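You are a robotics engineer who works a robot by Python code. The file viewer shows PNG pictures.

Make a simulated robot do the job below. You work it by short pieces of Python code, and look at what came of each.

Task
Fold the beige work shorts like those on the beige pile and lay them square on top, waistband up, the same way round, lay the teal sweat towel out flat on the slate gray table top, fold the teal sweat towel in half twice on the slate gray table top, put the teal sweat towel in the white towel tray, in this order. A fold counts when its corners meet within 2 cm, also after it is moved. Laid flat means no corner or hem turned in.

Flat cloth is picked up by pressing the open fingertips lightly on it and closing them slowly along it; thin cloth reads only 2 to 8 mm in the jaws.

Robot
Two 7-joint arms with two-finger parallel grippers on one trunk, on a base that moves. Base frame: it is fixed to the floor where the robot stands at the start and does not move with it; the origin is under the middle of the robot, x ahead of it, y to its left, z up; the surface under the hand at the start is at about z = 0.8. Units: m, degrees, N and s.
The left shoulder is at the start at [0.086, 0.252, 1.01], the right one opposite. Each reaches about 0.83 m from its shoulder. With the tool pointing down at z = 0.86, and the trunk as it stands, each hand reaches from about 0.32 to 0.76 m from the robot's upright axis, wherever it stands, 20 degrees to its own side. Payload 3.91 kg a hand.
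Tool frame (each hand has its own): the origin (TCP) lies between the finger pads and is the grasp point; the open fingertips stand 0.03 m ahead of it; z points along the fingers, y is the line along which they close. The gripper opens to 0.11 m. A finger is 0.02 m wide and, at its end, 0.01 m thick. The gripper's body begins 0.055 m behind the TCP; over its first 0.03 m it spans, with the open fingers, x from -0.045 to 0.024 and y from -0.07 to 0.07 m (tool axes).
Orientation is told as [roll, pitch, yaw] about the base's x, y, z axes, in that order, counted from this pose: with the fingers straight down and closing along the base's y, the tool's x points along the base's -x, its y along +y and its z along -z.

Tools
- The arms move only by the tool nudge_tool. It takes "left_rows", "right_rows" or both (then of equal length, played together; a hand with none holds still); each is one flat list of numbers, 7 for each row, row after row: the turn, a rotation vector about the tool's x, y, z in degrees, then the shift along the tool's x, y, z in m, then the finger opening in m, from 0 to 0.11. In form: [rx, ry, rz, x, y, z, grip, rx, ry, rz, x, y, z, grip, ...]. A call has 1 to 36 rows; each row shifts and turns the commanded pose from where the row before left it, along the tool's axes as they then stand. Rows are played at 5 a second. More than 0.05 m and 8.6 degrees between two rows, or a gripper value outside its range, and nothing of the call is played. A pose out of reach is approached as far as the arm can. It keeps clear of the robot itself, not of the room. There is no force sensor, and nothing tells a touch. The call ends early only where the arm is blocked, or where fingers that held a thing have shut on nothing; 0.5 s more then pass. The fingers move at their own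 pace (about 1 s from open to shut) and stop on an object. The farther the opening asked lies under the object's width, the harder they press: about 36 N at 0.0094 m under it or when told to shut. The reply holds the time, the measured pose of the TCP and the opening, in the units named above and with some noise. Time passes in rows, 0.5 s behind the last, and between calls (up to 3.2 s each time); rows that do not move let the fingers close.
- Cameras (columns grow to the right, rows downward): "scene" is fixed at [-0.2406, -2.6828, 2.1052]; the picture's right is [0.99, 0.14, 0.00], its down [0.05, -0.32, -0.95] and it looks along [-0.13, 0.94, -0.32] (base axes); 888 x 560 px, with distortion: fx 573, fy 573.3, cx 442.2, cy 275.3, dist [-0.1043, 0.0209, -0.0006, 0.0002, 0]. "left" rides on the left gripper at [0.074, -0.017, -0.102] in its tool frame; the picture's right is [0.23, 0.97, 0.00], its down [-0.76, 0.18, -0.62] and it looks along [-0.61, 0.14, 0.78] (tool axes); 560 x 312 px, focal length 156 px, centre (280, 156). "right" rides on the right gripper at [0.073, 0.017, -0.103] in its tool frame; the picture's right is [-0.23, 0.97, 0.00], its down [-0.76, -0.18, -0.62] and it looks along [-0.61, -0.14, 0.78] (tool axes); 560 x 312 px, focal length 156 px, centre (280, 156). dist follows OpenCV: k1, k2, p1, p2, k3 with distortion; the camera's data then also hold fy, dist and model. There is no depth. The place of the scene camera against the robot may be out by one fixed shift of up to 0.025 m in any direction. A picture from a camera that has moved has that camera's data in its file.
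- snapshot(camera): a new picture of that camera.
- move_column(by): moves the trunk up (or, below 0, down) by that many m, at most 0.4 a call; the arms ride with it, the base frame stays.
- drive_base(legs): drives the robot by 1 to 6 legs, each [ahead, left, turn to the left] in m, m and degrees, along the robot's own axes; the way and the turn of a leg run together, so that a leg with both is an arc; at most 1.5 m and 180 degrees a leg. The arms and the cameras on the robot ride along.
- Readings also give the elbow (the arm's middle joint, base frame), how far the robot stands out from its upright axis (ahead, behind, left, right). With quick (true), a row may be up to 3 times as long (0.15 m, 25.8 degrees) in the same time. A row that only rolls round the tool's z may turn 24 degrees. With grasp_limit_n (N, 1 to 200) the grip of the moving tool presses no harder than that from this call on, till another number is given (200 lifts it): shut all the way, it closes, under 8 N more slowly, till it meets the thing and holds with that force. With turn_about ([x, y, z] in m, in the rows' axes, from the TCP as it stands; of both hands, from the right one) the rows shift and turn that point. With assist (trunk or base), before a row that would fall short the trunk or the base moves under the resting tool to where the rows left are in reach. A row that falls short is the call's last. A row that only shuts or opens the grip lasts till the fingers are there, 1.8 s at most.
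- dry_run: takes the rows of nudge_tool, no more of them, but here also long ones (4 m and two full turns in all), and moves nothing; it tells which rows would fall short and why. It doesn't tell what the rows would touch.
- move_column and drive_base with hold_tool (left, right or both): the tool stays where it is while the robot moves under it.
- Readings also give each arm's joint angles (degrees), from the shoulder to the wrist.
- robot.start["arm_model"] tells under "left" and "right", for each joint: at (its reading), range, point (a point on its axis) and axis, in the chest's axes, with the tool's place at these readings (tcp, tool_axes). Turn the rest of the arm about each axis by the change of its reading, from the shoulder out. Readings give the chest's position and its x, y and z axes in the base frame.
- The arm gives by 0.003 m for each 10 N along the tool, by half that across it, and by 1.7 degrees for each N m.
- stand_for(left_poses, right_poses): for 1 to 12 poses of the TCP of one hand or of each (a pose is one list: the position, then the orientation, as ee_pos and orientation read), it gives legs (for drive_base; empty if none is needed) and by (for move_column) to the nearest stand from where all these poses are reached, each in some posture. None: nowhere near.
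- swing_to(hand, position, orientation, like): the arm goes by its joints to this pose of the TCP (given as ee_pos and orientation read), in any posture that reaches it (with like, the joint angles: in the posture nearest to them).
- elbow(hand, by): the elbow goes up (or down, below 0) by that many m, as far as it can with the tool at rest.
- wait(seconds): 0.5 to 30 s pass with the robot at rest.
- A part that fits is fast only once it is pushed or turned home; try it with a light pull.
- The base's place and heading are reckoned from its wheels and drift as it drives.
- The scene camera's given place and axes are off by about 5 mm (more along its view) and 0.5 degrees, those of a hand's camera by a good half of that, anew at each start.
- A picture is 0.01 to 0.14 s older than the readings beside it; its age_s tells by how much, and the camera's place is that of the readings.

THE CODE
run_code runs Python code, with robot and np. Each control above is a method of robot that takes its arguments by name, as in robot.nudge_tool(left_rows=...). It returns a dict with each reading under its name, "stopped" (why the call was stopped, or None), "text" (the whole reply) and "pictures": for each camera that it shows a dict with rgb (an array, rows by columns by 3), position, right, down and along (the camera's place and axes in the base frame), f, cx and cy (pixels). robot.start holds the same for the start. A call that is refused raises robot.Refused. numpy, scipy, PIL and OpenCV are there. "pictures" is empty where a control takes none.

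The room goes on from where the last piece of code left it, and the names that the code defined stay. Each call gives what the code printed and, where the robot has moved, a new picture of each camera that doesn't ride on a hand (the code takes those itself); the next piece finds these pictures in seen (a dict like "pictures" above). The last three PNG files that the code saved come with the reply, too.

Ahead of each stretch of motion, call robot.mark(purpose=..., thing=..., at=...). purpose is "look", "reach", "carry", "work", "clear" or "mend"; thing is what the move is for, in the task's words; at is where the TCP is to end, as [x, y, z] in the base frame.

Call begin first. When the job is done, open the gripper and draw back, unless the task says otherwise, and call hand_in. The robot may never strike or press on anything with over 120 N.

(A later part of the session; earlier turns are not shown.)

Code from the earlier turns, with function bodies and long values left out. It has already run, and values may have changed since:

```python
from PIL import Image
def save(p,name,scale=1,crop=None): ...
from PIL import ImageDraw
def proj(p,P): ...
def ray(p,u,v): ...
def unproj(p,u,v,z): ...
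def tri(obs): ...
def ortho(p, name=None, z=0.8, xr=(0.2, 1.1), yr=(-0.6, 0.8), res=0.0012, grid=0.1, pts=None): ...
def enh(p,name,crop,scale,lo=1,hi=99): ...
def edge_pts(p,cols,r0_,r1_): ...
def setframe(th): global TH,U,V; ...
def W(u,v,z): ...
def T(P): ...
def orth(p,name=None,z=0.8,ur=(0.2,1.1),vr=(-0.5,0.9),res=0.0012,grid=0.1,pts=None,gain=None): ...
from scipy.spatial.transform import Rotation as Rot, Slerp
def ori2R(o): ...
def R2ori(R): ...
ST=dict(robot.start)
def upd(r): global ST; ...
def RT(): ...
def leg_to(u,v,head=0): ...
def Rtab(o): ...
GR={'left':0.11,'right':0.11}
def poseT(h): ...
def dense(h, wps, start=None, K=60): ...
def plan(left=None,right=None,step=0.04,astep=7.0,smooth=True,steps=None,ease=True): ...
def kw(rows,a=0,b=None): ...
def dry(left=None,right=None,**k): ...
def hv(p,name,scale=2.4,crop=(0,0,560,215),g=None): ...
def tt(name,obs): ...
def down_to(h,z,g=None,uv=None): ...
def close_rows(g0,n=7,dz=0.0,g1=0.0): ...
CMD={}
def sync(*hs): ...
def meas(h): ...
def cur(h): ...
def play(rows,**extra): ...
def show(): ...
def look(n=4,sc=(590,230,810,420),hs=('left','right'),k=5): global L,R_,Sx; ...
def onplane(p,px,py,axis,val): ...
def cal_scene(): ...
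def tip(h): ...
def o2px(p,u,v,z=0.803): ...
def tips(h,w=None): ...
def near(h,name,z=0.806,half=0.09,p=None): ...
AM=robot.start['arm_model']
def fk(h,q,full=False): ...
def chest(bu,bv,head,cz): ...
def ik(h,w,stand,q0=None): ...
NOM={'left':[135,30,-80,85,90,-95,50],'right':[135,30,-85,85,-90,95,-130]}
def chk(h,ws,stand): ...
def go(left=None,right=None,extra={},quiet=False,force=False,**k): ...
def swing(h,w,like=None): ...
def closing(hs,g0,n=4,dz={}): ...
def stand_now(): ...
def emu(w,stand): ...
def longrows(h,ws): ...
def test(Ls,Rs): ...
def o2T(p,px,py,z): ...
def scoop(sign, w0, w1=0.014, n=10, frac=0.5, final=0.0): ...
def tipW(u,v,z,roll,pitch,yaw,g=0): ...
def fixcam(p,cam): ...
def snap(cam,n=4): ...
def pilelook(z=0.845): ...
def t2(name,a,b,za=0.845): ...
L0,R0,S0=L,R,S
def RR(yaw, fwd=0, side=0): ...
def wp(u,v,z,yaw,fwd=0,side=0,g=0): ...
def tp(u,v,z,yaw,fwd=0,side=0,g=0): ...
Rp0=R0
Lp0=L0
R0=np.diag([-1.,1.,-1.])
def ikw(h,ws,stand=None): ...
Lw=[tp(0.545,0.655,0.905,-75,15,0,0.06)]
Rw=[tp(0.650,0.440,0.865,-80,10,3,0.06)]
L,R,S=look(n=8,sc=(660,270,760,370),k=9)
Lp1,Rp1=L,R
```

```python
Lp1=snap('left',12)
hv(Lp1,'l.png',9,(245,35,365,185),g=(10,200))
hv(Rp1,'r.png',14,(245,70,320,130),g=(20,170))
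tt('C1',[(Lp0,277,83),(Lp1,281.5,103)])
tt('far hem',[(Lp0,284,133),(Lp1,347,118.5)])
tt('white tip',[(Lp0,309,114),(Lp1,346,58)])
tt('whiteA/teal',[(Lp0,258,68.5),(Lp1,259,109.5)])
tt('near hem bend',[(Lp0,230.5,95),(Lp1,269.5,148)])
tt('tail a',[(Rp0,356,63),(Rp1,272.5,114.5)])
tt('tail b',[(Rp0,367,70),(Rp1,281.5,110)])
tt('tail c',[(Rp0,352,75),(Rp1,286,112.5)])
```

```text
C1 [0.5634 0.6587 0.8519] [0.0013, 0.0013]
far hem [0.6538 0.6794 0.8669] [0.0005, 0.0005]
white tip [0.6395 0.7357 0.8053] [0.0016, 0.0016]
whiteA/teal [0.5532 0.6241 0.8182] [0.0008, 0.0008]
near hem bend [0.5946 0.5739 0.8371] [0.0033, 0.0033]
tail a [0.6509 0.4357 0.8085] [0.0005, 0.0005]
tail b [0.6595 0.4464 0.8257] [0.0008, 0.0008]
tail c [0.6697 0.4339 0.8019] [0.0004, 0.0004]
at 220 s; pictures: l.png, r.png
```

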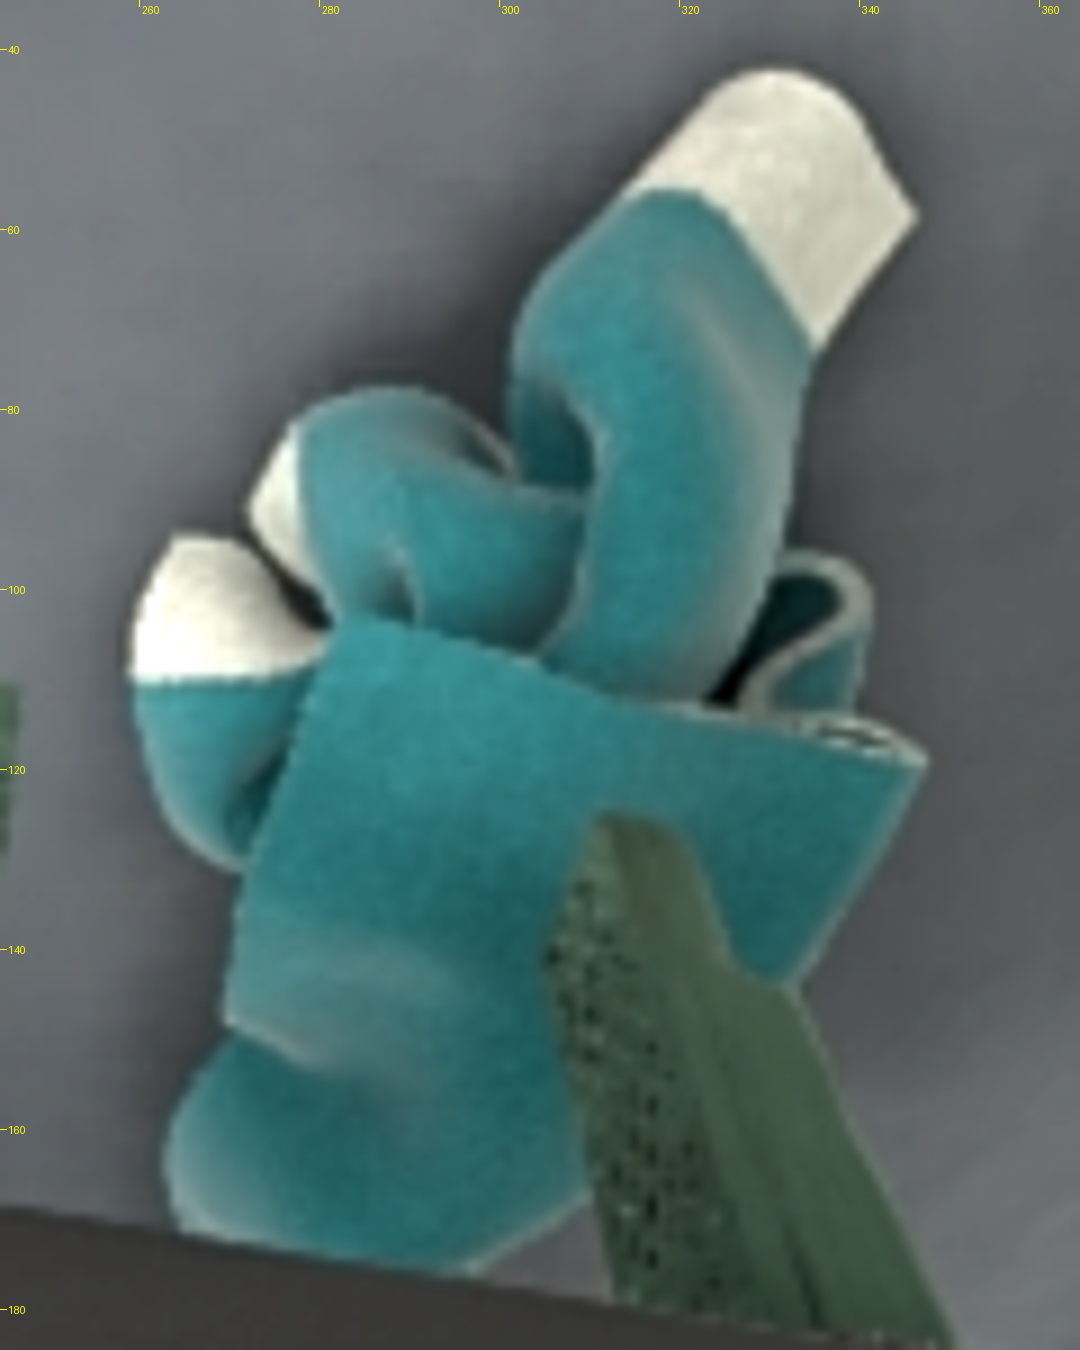

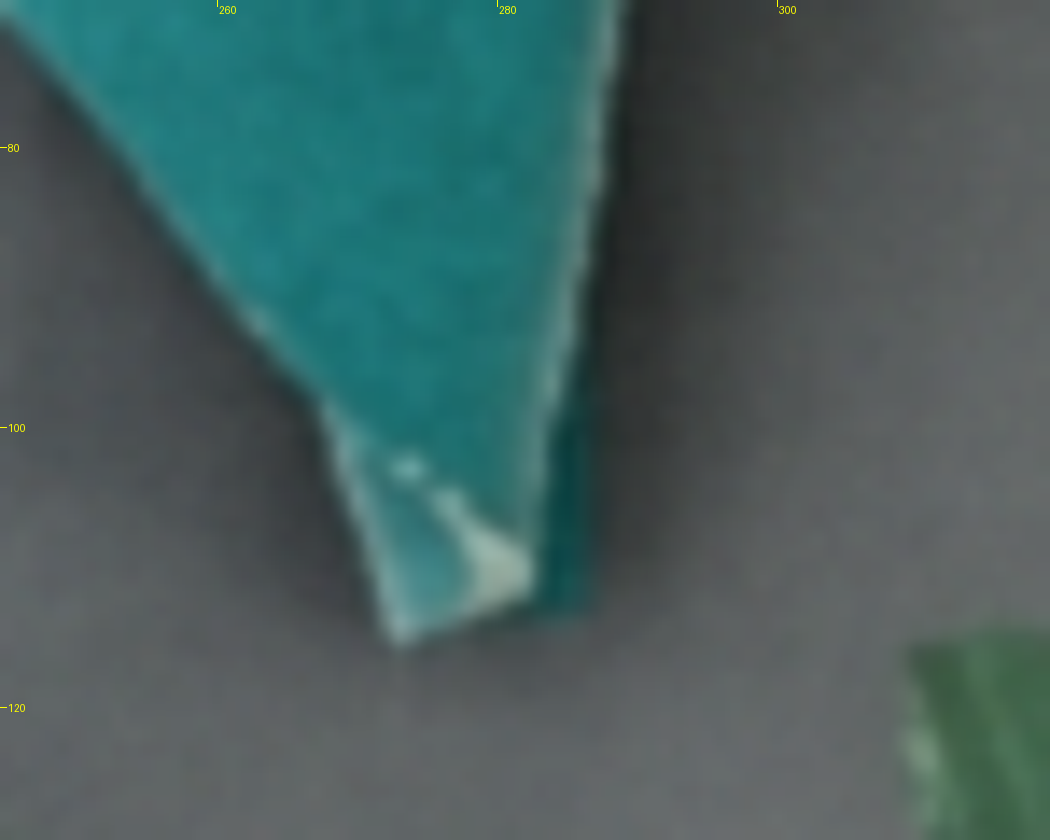

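```python
def RH(head,tilt,closing='vert'):
    # fingers tilted toward heading 'head' by tilt, jaws closing in the vertical plane of that heading (camera on the left)
    return Rot.from_euler('z',head,degrees=True).as_matrix()@RR(-90,tilt)
Rg=RH(17,52); a=Rg[:,2]; c=Rg[:,1]
print(a.round(2),c.round(2))
hem=np.array([0.569,0.643,0.851]); w=0.036
tipc=hem+0.018*a+0.008*c
print('tip centre',tipc,'near finger',tipc-c*w/2,tipc-c*(w/2+0.01),'far',tipc+c*w/2)
G1=(tipc-0.03*a,Rg,w); P1=(tipc-0.065*a+np.array([0,0,0.004]),Rg,w)
ikw('left',[P1,G1,wp(0.44,0.58,0.93,-60,20)])
print(test([P1,G1],None))
def mark_pts(p,pts,name,scale,crop,g=None):
    hv(p,name,scale,crop,g); im=Image.open(name); D=ImageDraw.Draw(im)
    for q in pts:
        x,y=proj(p,W(*q)); x=(x-crop[0]+0.5)*scale; y=(y-crop[1]+0.5)*scale; D.ellipse([x-3,y-3,x+3,y+3],outline='red')
    im.save(name)
x=Rg[:,0]
fp=[tipc+s*c*(w/2+k*0.01)+sx*0.01*x for s in(-1,1) for k in(0,1) for sx in(-1,1)]
mark_pts(Lp1,fp,'l.png',9,(245,65,345,165),g=(10,200))
```

```text
[ 0.75  0.23 -0.62] [0.59 0.18 0.79]
tip centre [0.58727449 0.64858707 0.84622218] near finger [0.57667681 0.64534704 0.83203799] [0.57078921 0.64354702 0.82415788] far [0.59787217 0.65182711 0.86040637]
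   left [0.538, 0.634, 0.89, 52.0, -0.0, -73.0] OK  [127, 31, -120, 125, 35, -89, 32] elb [0.38 0.87 1.14] wr [0.4  0.59 1.01]
   left [0.565, 0.642, 0.865, 52.0, -0.0, -73.0] OK  [125, 31, -122, 119, 32, -84, 31] elb [0.38 0.87 1.13] wr [0.42 0.6  0.98]
   left [0.44, 0.58, 0.93, 17.495, -9.847, -61.519] OK  [130, 35, -102, 131, 74, -82, 38] elb [0.37 0.88 1.16] wr [0.38 0.58 1.11]
every row is in reach
at 220 s; pictures: scene, l.png
```

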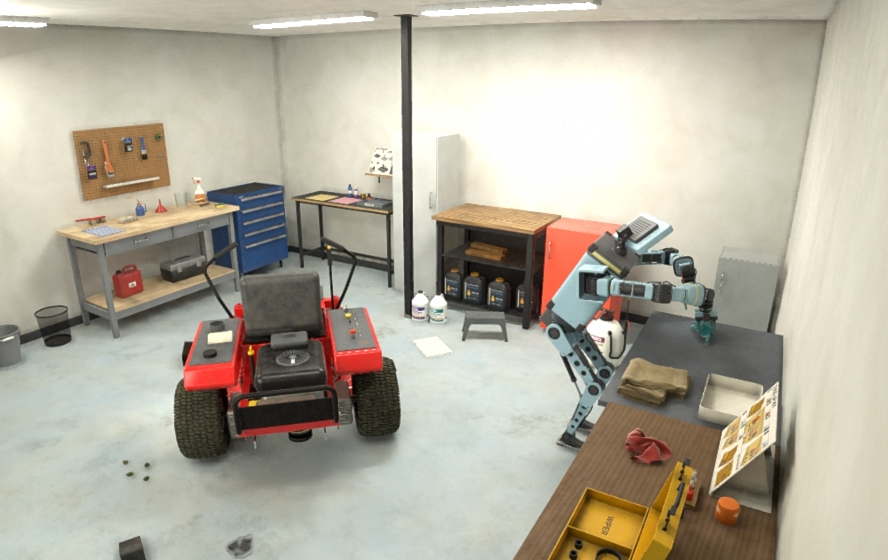

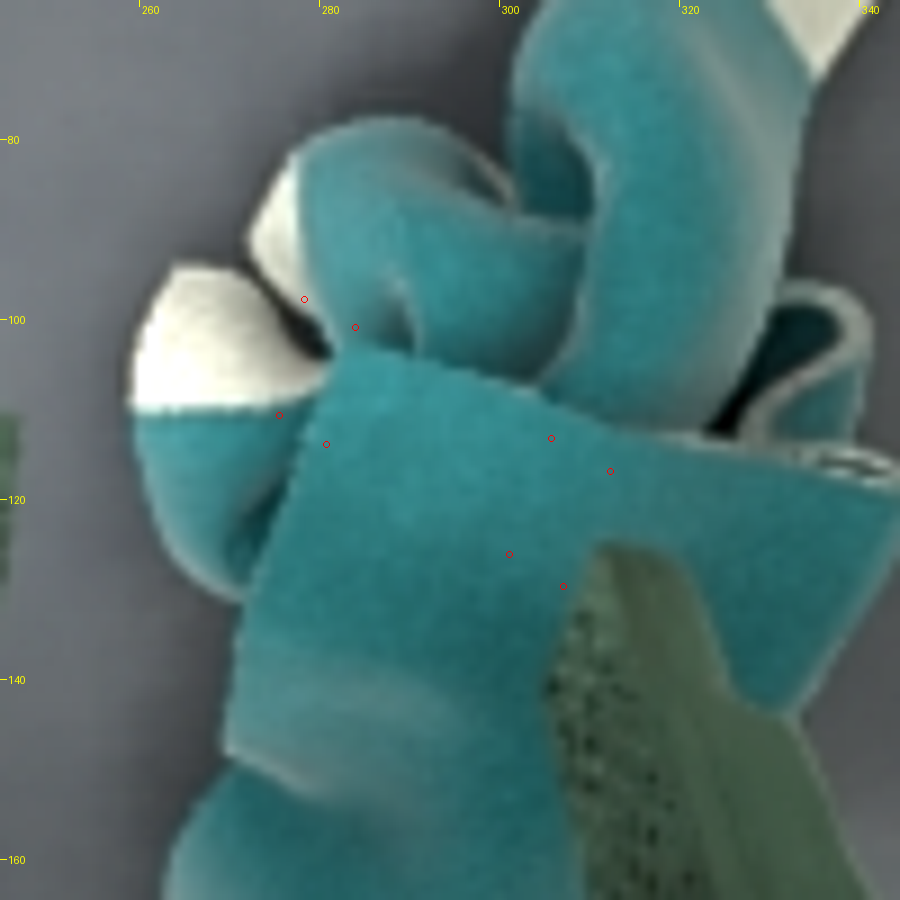

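```python
Rg=RH(17,57); a=Rg[:,2]; c=Rg[:,1]
hem=np.array([0.570,0.641,0.851]); w=0.034
tipc=hem+0.019*a+0.009*c
print('tip centre',tipc,'near finger',tipc-c*w/2,tipc-c*(w/2+0.01),'far',tipc+c*w/2)
G1=(tipc-0.03*a,Rg,w); P1=(tipc-0.068*a-np.array([0,0,0.003]),Rg,w)
robot.mark(purpose="reach",thing="teal sweat towel",at=W(*G1[0]).tolist())
go([P1,G1],None,steps=[0.03,0.012])
L=snap('left',8); hv(L,'l.png',6,(190,30,380,190),g=(10,200))
S=snap('scene',8); hv(S,'s.png',12,(660,290,740,355),g=(40,220))
```

```text
tip centre [0.58992604 0.647092   0.84819989] near finger [0.58107174 0.64438497 0.83394249] [0.57586333 0.6427926  0.82555579] far [0.59878033 0.64979903 0.86245729]
left [0.5665 0.6399 0.864 ] [ 57.1  -0.2 -73.2] lag mm [ 0.7  0.2 -0.5] w 0.0333 q [113.0, 34.5, -108.6, 120.5, 19.3, -93.5, 22.0]
right [0.645  0.4387 0.8942] [ 10.2   1.1 -79.5] lag mm [ 0.2  0.2 -0.3] w 0.0588 q [125.2, 10.6, -103.8, 70.2, -87.5, 72.5, -40.0]
base [0.023 0.463] 0.4 t 221.9 stopped None chest [0.078 0.466 1.114] [-0.368, 0.146]
at 223 s; pictures: scene, l.png, s.png
```

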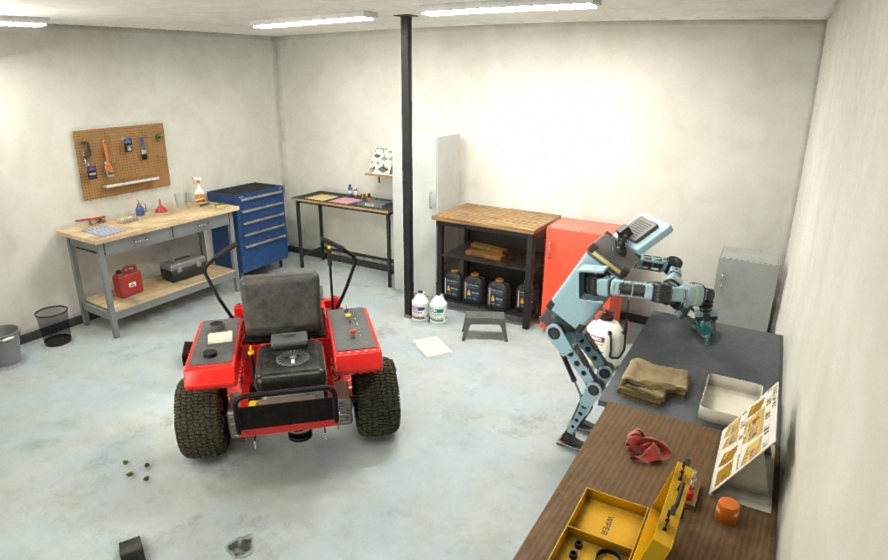

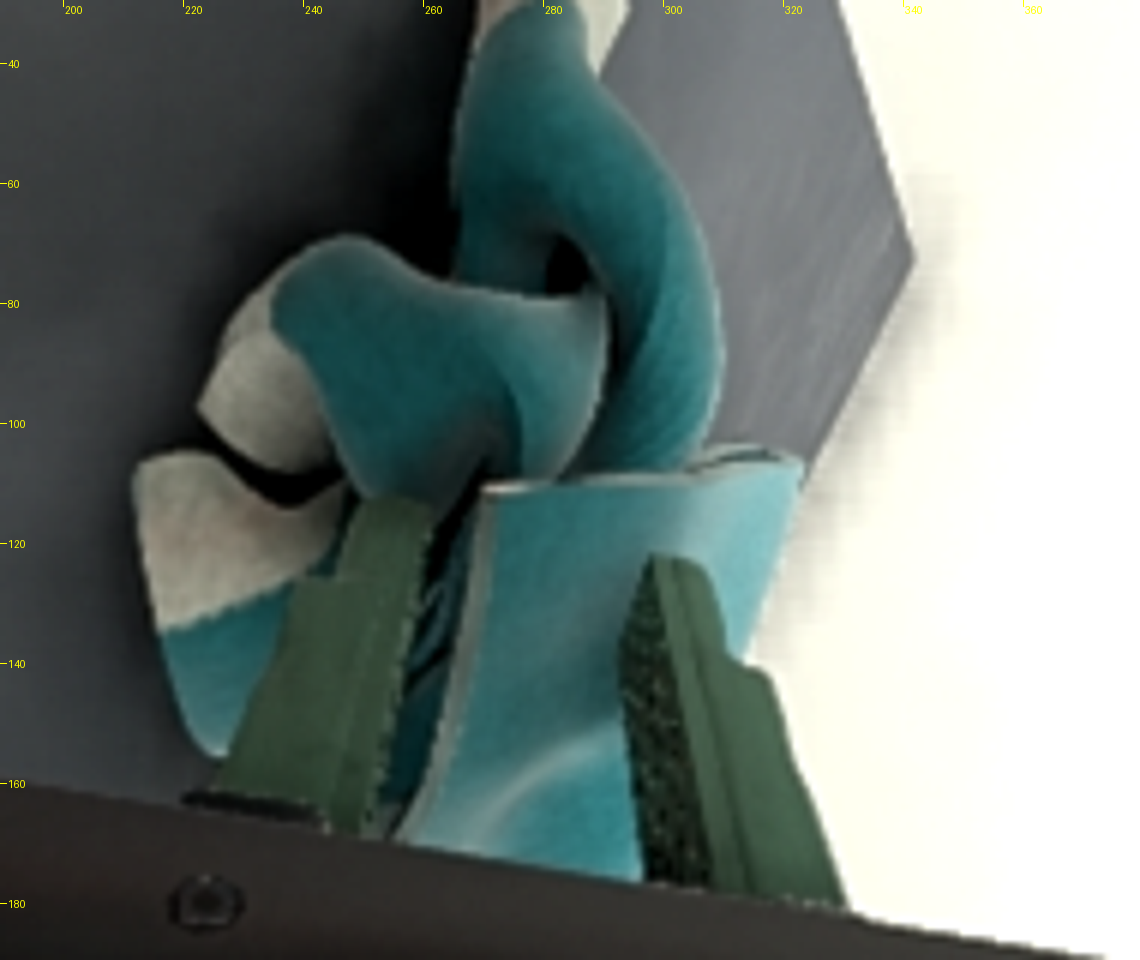

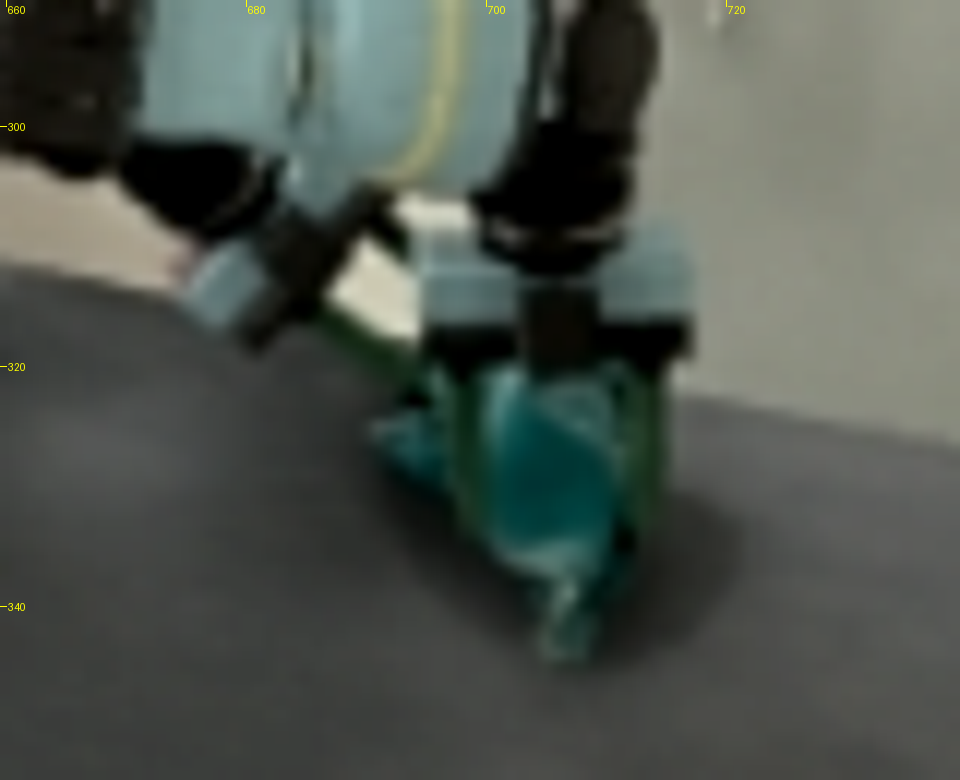

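```python
X=tt('C1',[(Lp0,277,83),(Lp1,281.5,103),(L,270,110.5)])
p,Rm=meas('left'); print('tool coords',(Rm.T@(W(*X)-p)).round(4))
robot.mark(purpose="reach",thing="teal sweat towel",at=W(*G1[0]).tolist())
rows=scoop(+1,0.034,0.014,n=4,frac=0.2); rows[0,5]=0.003; rows[1,5]=0.002
play({'left':rows}); show()
L=snap('left',8); hv(L,'l.png',6,(190,30,380,190),g=(10,200))
```

```text
C1 [0.5648 0.6595 0.8485] [0.001, 0.0026, 0.0026]
tool coords [ 0.0192 -0.0108  0.0117]
left [0.5721 0.6412 0.8654] [ 57.   -0.2 -73.3] lag mm [ 0.1 -0.4  0.2] w 0.0066 q [113.1, 34.7, -108.3, 119.6, 19.5, -92.6, 21.4]
right [0.645  0.4387 0.8942] [ 10.2   1.1 -79.5] lag mm [ 0.2  0.2 -0.3] w 0.0588 q [125.2, 10.6, -103.8, 70.2, -87.5, 72.5, -40.0]
base [0.023 0.463] 0.4 t 228.8 stopped None chest [0.078 0.466 1.114] [-0.368, 0.146]
at 229 s; pictures: scene, l.png
```

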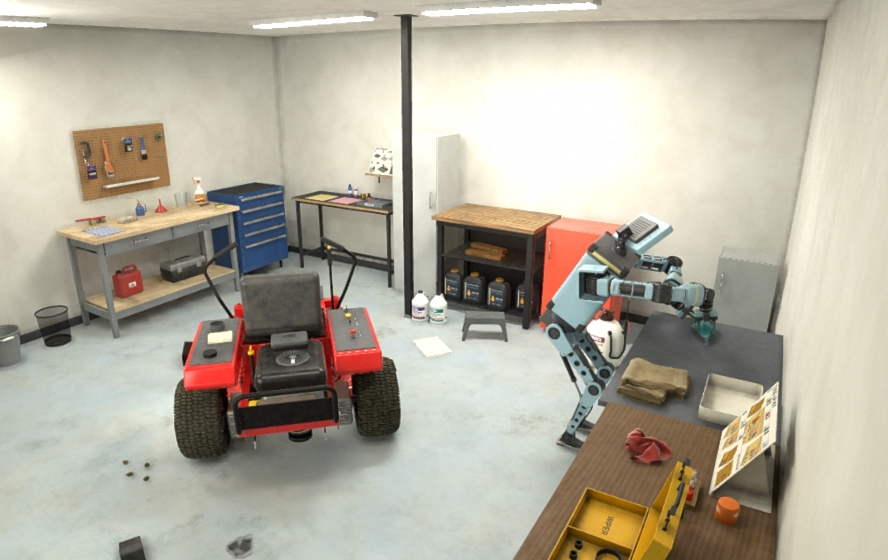

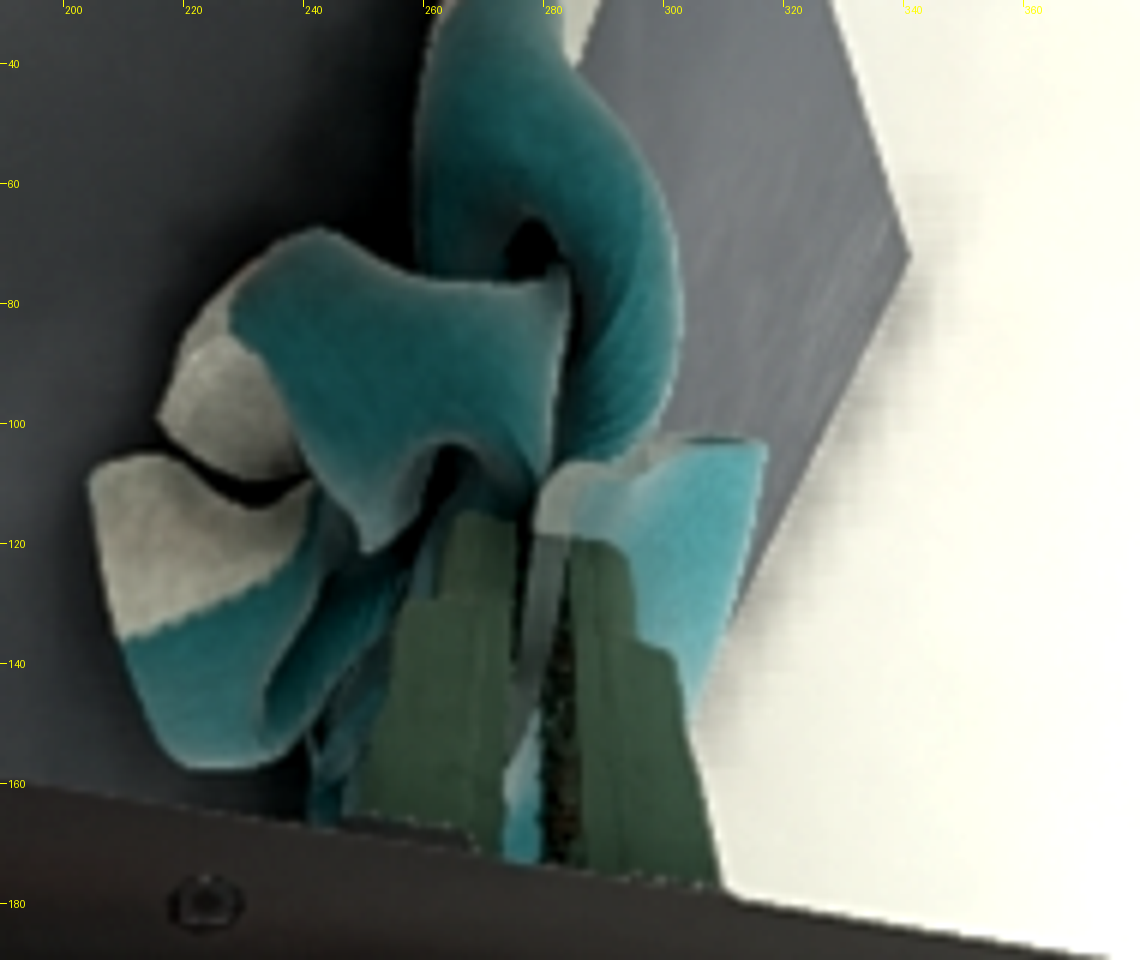

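```python
def th(u,v,z,head,tilt,g=0):
    R=RH(head,tilt); return (np.array([u,v,z])-0.03*R[:,2],R,g)
Lw=[th(0.555,0.635,0.895,25,45),th(0.455,0.580,0.885,42,25)]
Rw=[tp(0.650,0.435,0.868,-62,10,3,0.055),tp(0.650,0.430,0.870,-38,10,3,0.055)]
ikw('left',Lw); ikw('right',Rw)
robot.mark(purpose="work",thing="teal sweat towel",at=W(*Lw[-1][0]).tolist())
go(Lw,Rw,step=0.025)
L,R,S=look(n=8,sc=(640,280,750,370),k=9)
```

```text
left [0.536, 0.626, 0.916, 45.0, 0.0, -65.0] OK  [129, 30, -113, 122, 50, -92, 31] elb [0.38 0.86 1.16] wr [0.41 0.57 1.05]
   left [0.446, 0.572, 0.912, 25.0, 0.0, -48.0] OK  [126, 23, -102, 123, 76, -98, 51] elb [0.4  0.82 1.15] wr [0.39 0.52 1.08]
   right [0.645, 0.433, 0.898, 10.232, -2.064, -61.922] OK  [114, 11, -90, 68, -99, 81, -60] elb [0.42 0.18 1.09] wr [0.61 0.42 1.08]
   right [0.645, 0.428, 0.9, 8.531, -6.033, -38.188] OK  [115, 12, -90, 69, -98, 81, -84] elb [0.42 0.18 1.09] wr [0.61 0.42 1.09]
left [0.4457 0.5715 0.9125] [ 25.1   0.1 -48.1] lag mm [ 0.1 -0.1  0.3] w 0.0063 q [126.8, 22.3, -100.7, 123.7, 75.9, -99.7, 51.9]
right [0.6453 0.4282 0.8989] [  8.6  -6.1 -38.3] lag mm [ 0.5 -0.2 -0.6] w 0.056 q [125.4, 12.5, -103.1, 72.0, -88.1, 72.9, -81.8]
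base [0.023 0.463] 0.4 t 230.8 stopped None chest [0.078 0.466 1.114] [-0.368, 0.146]
at 231 s; pictures: scene, l.png, r.png, s.png
```

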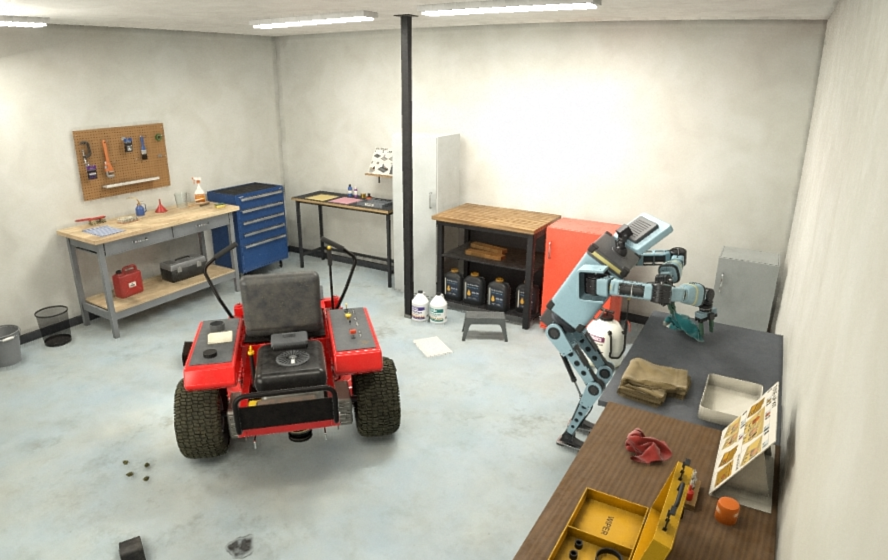

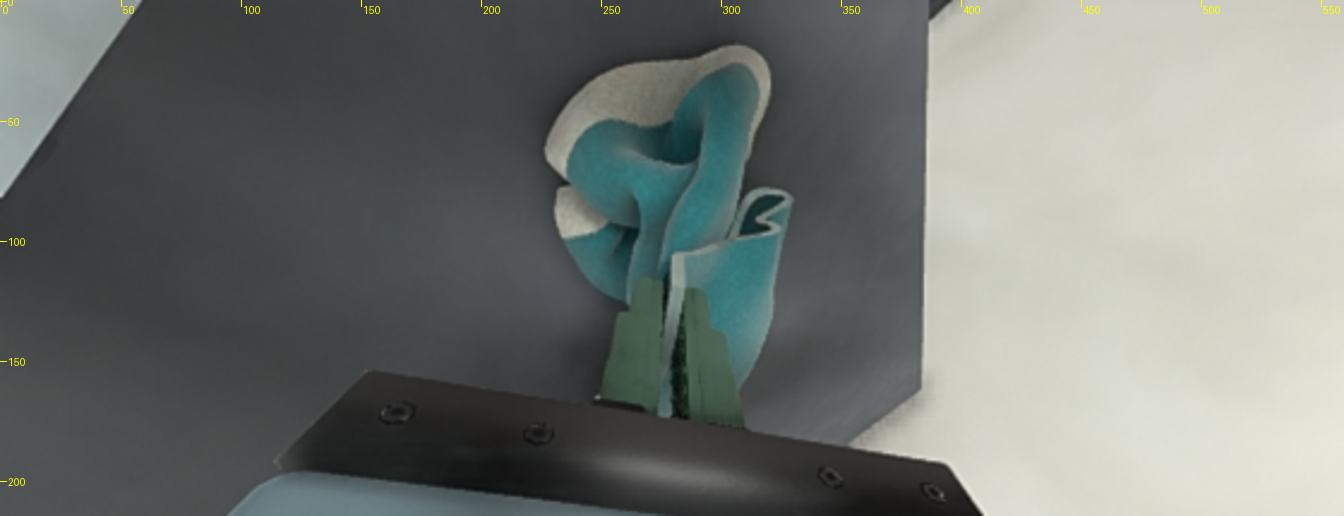

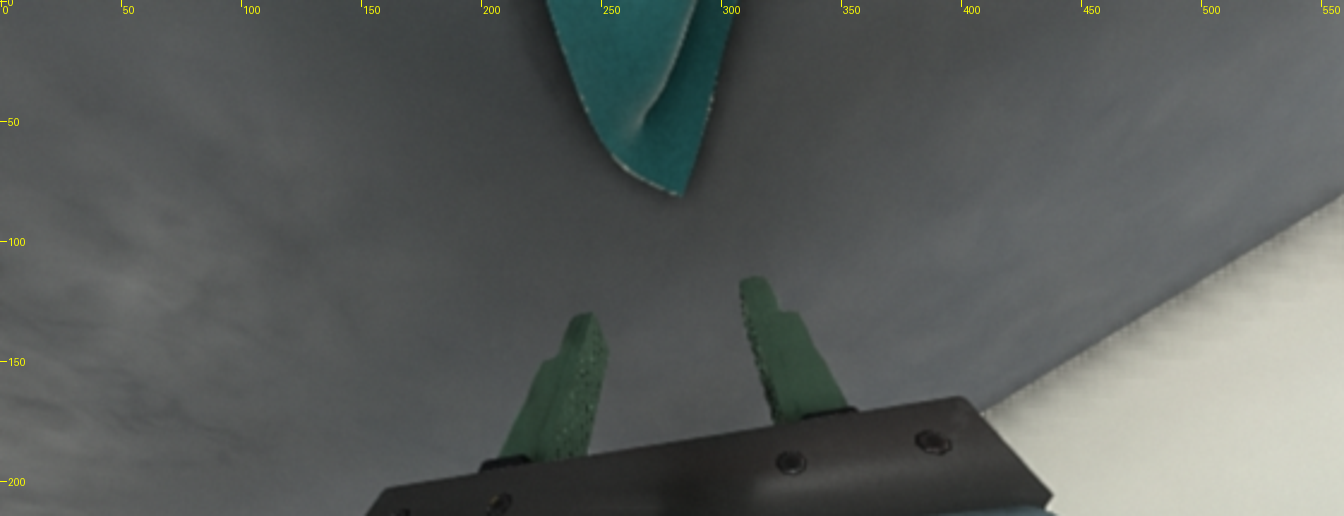

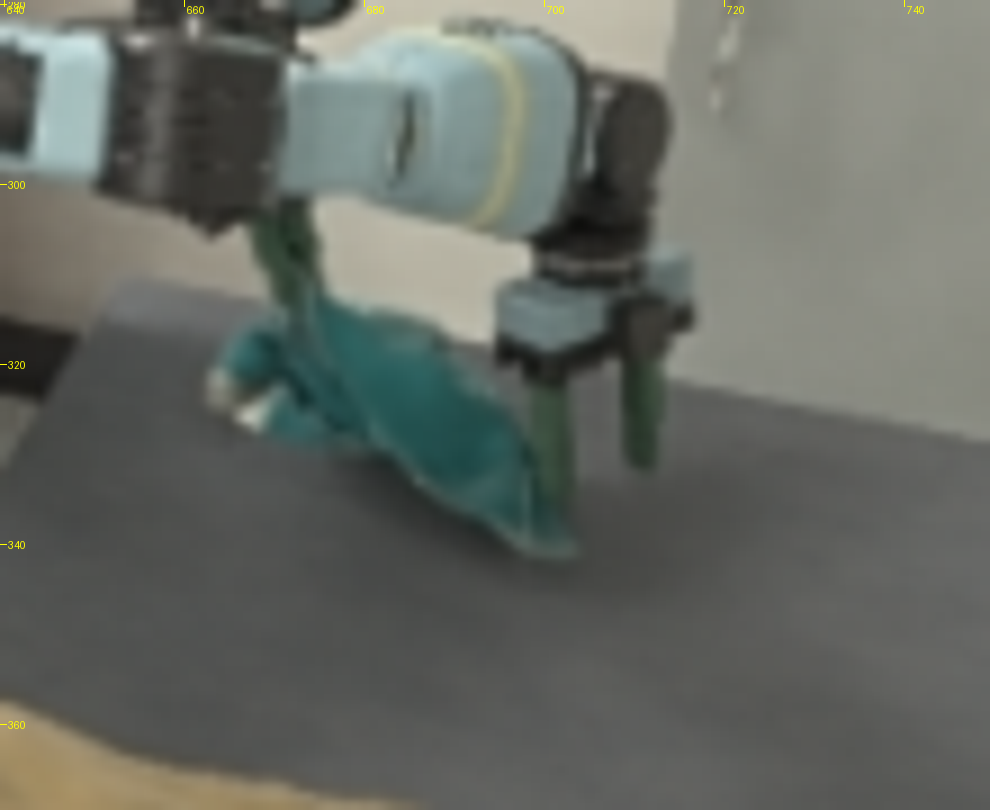

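```python
Rp2=snap('right',10); Sp2=snap('scene',10)
orth(Rp2,'or.png',z=0.804,ur=(0.52,0.70),vr=(0.38,0.60),res=0.00025,grid=0.02,gain=(20,160),pts=tips('right'))
hv(Rp2,'r.png',10,(215,0,320,95),g=(20,160))
hv(Sp2,'s.png',18,(660,305,715,348),g=(40,200))
tt('C2',[(Rp2,284,80.5),(Sp2,703,340.5)])
print(o2T(Rp2,284,80.5,0.803))
```

```text
C2 [0.6401 0.4597 0.8095] [0.005, 0.005]
[0.6476 0.4597 0.803 ]
at 231 s; pictures: or.png, r.png, s.png
```

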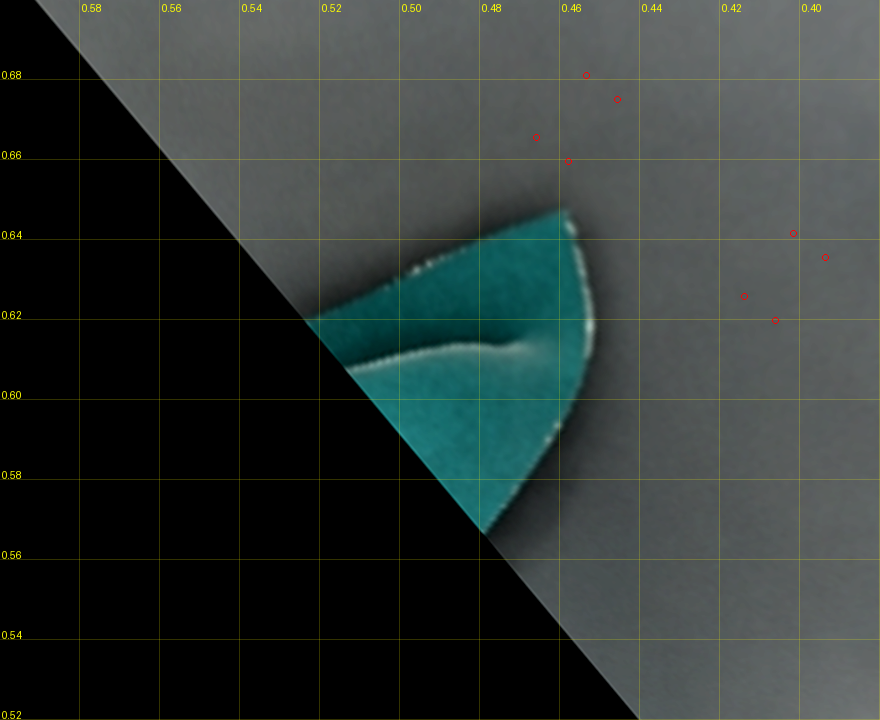

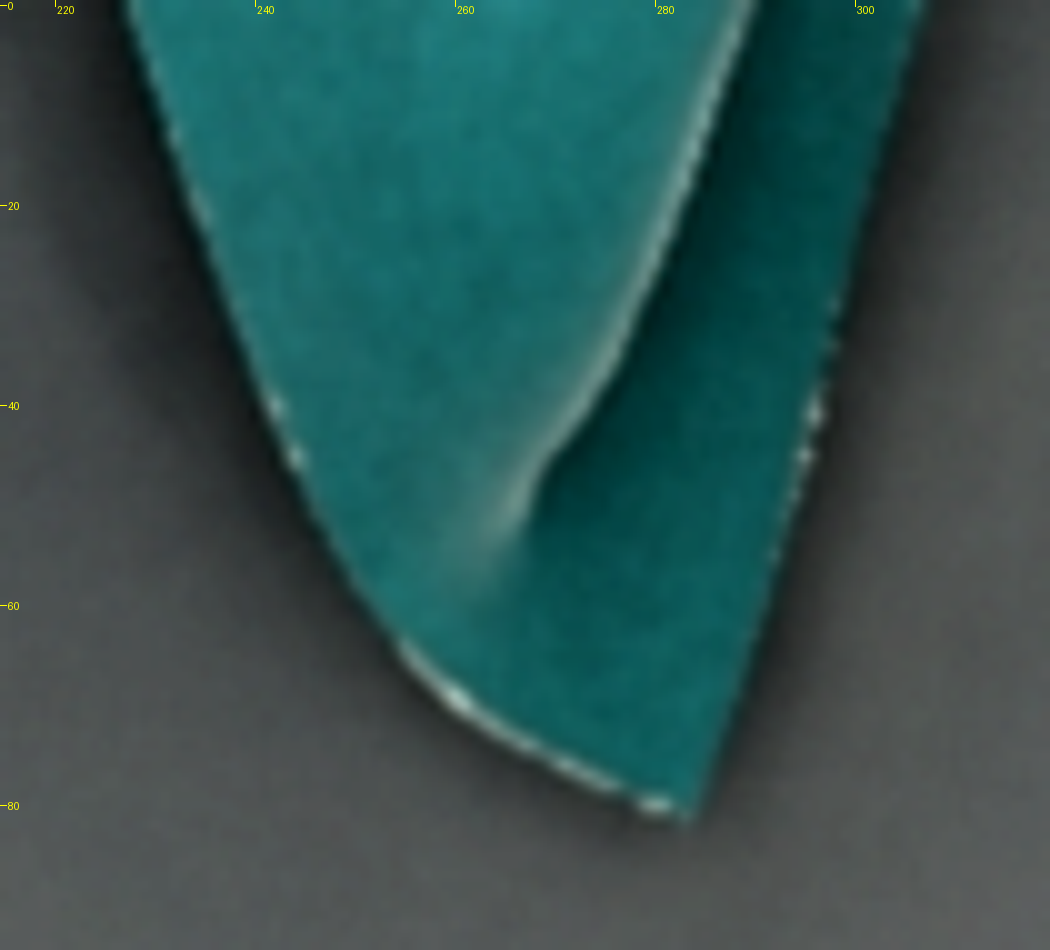

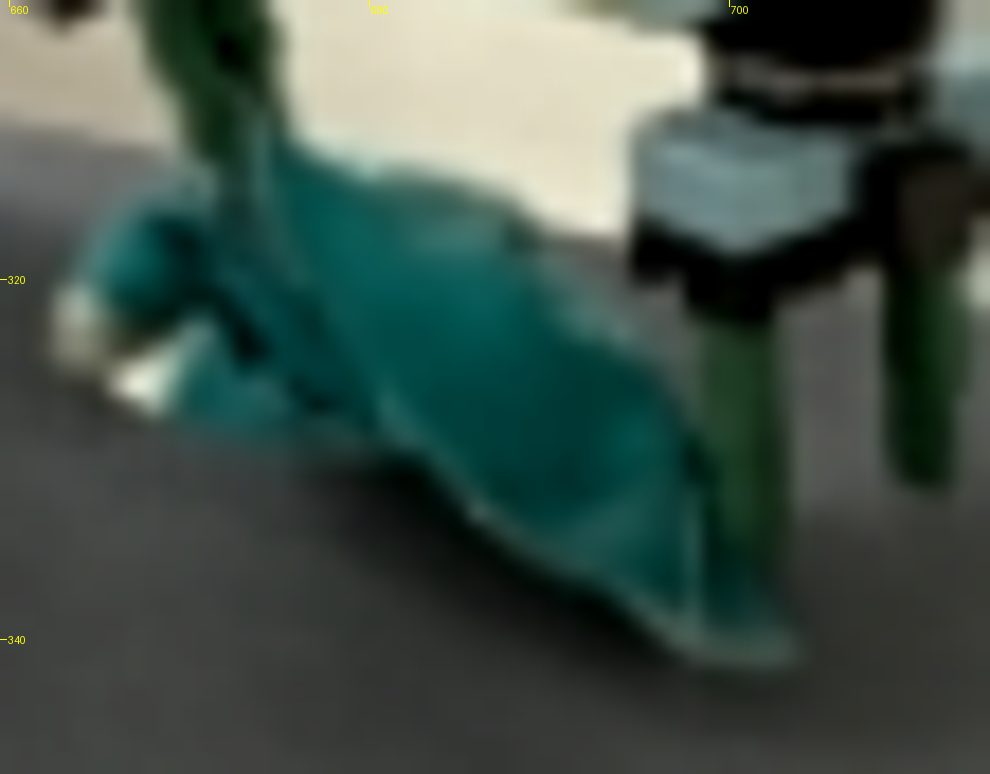

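```python
Rw=[tp(0.632,0.457,0.835,3,3,4,0.046),tp(0.630,0.459,0.8045,3,3,4,0.046)]
ikw('right',Rw)
robot.mark(purpose="reach",thing="teal sweat towel",at=W(*Rw[-1][0]).tolist())
go(None,Rw,steps=[0.03,0.01])
R=near('right','or.png',z=0.804,half=0.07); hv(R,'r.png',6,(190,30,380,190),g=(10,200))
```

```text
right [0.63, 0.455, 0.865, 3.838, -3.205, 2.997] OK  [112, 6, -92, 61, -93, 81, -128] elb [0.42 0.21 1.08] wr [0.62 0.44 1.05]
   right [0.628, 0.457, 0.834, 3.838, -3.205, 2.997] OK  [110, 6, -93, 60, -95, 78, -128] elb [0.42 0.21 1.06] wr [0.62 0.44 1.02]
left [0.4457 0.5716 0.9126] [ 25.1   0.1 -48.2] lag mm [0.1 0.  0.4] w 0.0063 q [126.7, 22.4, -100.6, 123.7, 75.8, -99.7, 51.8]
right [0.629  0.4568 0.8344] [ 4.1 -3.1  2.9] lag mm [ 0.6 -0.1  0. ] w 0.0458 q [117.4, 7.0, -102.0, 63.7, -86.6, 73.0, -125.9]
base [0.023 0.463] 0.4 t 233.1 stopped None chest [0.078 0.466 1.114] [-0.368, 0.146]
at 236 s; pictures: scene, or.png, r.png
```

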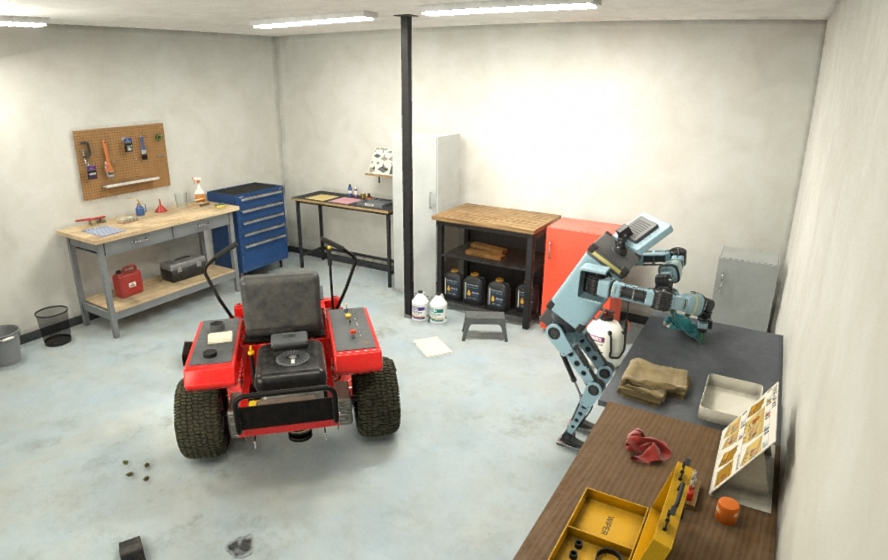

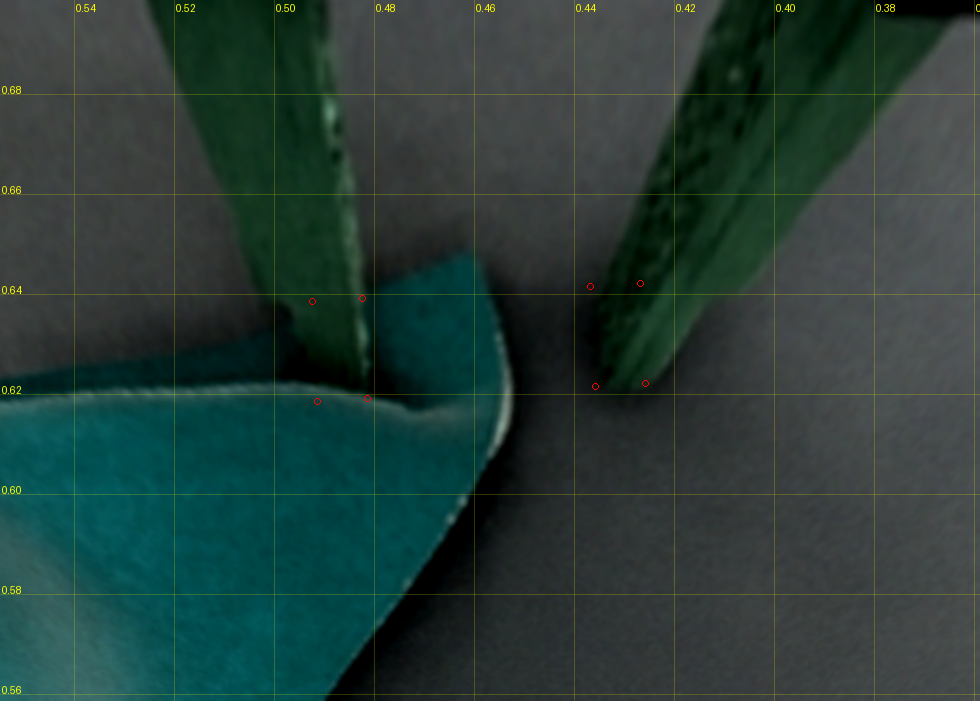

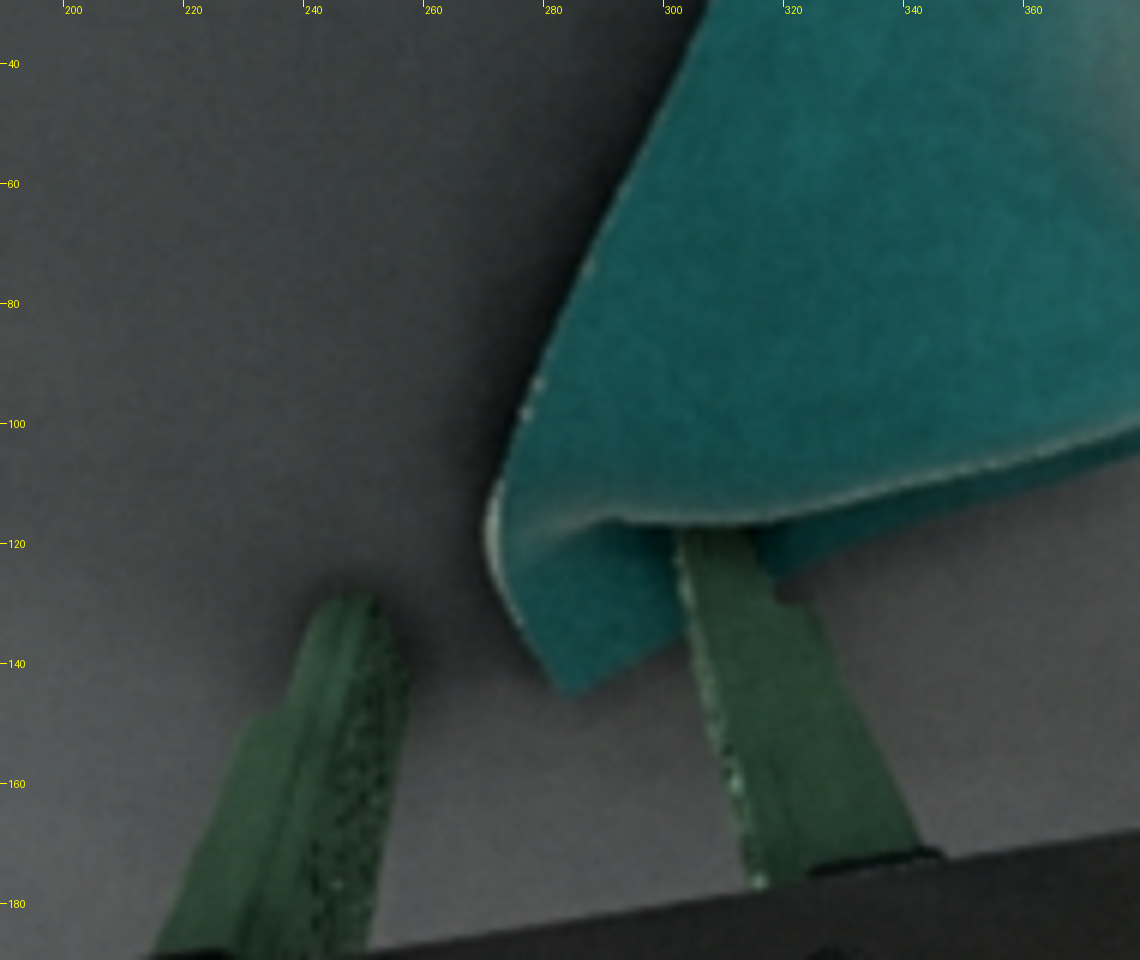

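```python
def lagz(h): return (T(ST[h+'_ee_pos'])-T(CMD[h][0]))[2]*1000
def down(d):
    out={}
    for h,dz in d.items():
        v=CMD[h][1].T@np.array([0,0,-dz]); out[h]=np.array([[0,0,0,*v,GR[h]]])
    return play(out)
down({'right':0.004}); print(lagz('right'))
if lagz('right')>0.8:
    play({'right':scoop(+1,0.046,0.016,n=8,frac=0.5)})
show()
R=snap('right',8); hv(R,'r.png',6,(190,30,380,190),g=(10,200))
```

```text
3.6140922980342216
left [0.4454 0.5718 0.9126] [ 25.1   0.  -48.2] lag mm [-0.2  0.2  0.4] w 0.0063 q [126.7, 22.4, -100.6, 123.7, 75.8, -99.7, 51.8]
right [0.628  0.473  0.8349] [ 4.2 -3.2  3. ] lag mm [0.4 1.1 3.5] w 0.0032 q [117.1, 4.6, -101.7, 61.6, -86.6, 73.2, -125.6]
base [0.023 0.463] 0.4 t 242.4 stopped None chest [0.077 0.466 1.114] [-0.368, 0.146]
at 243 s; pictures: scene, r.png
```

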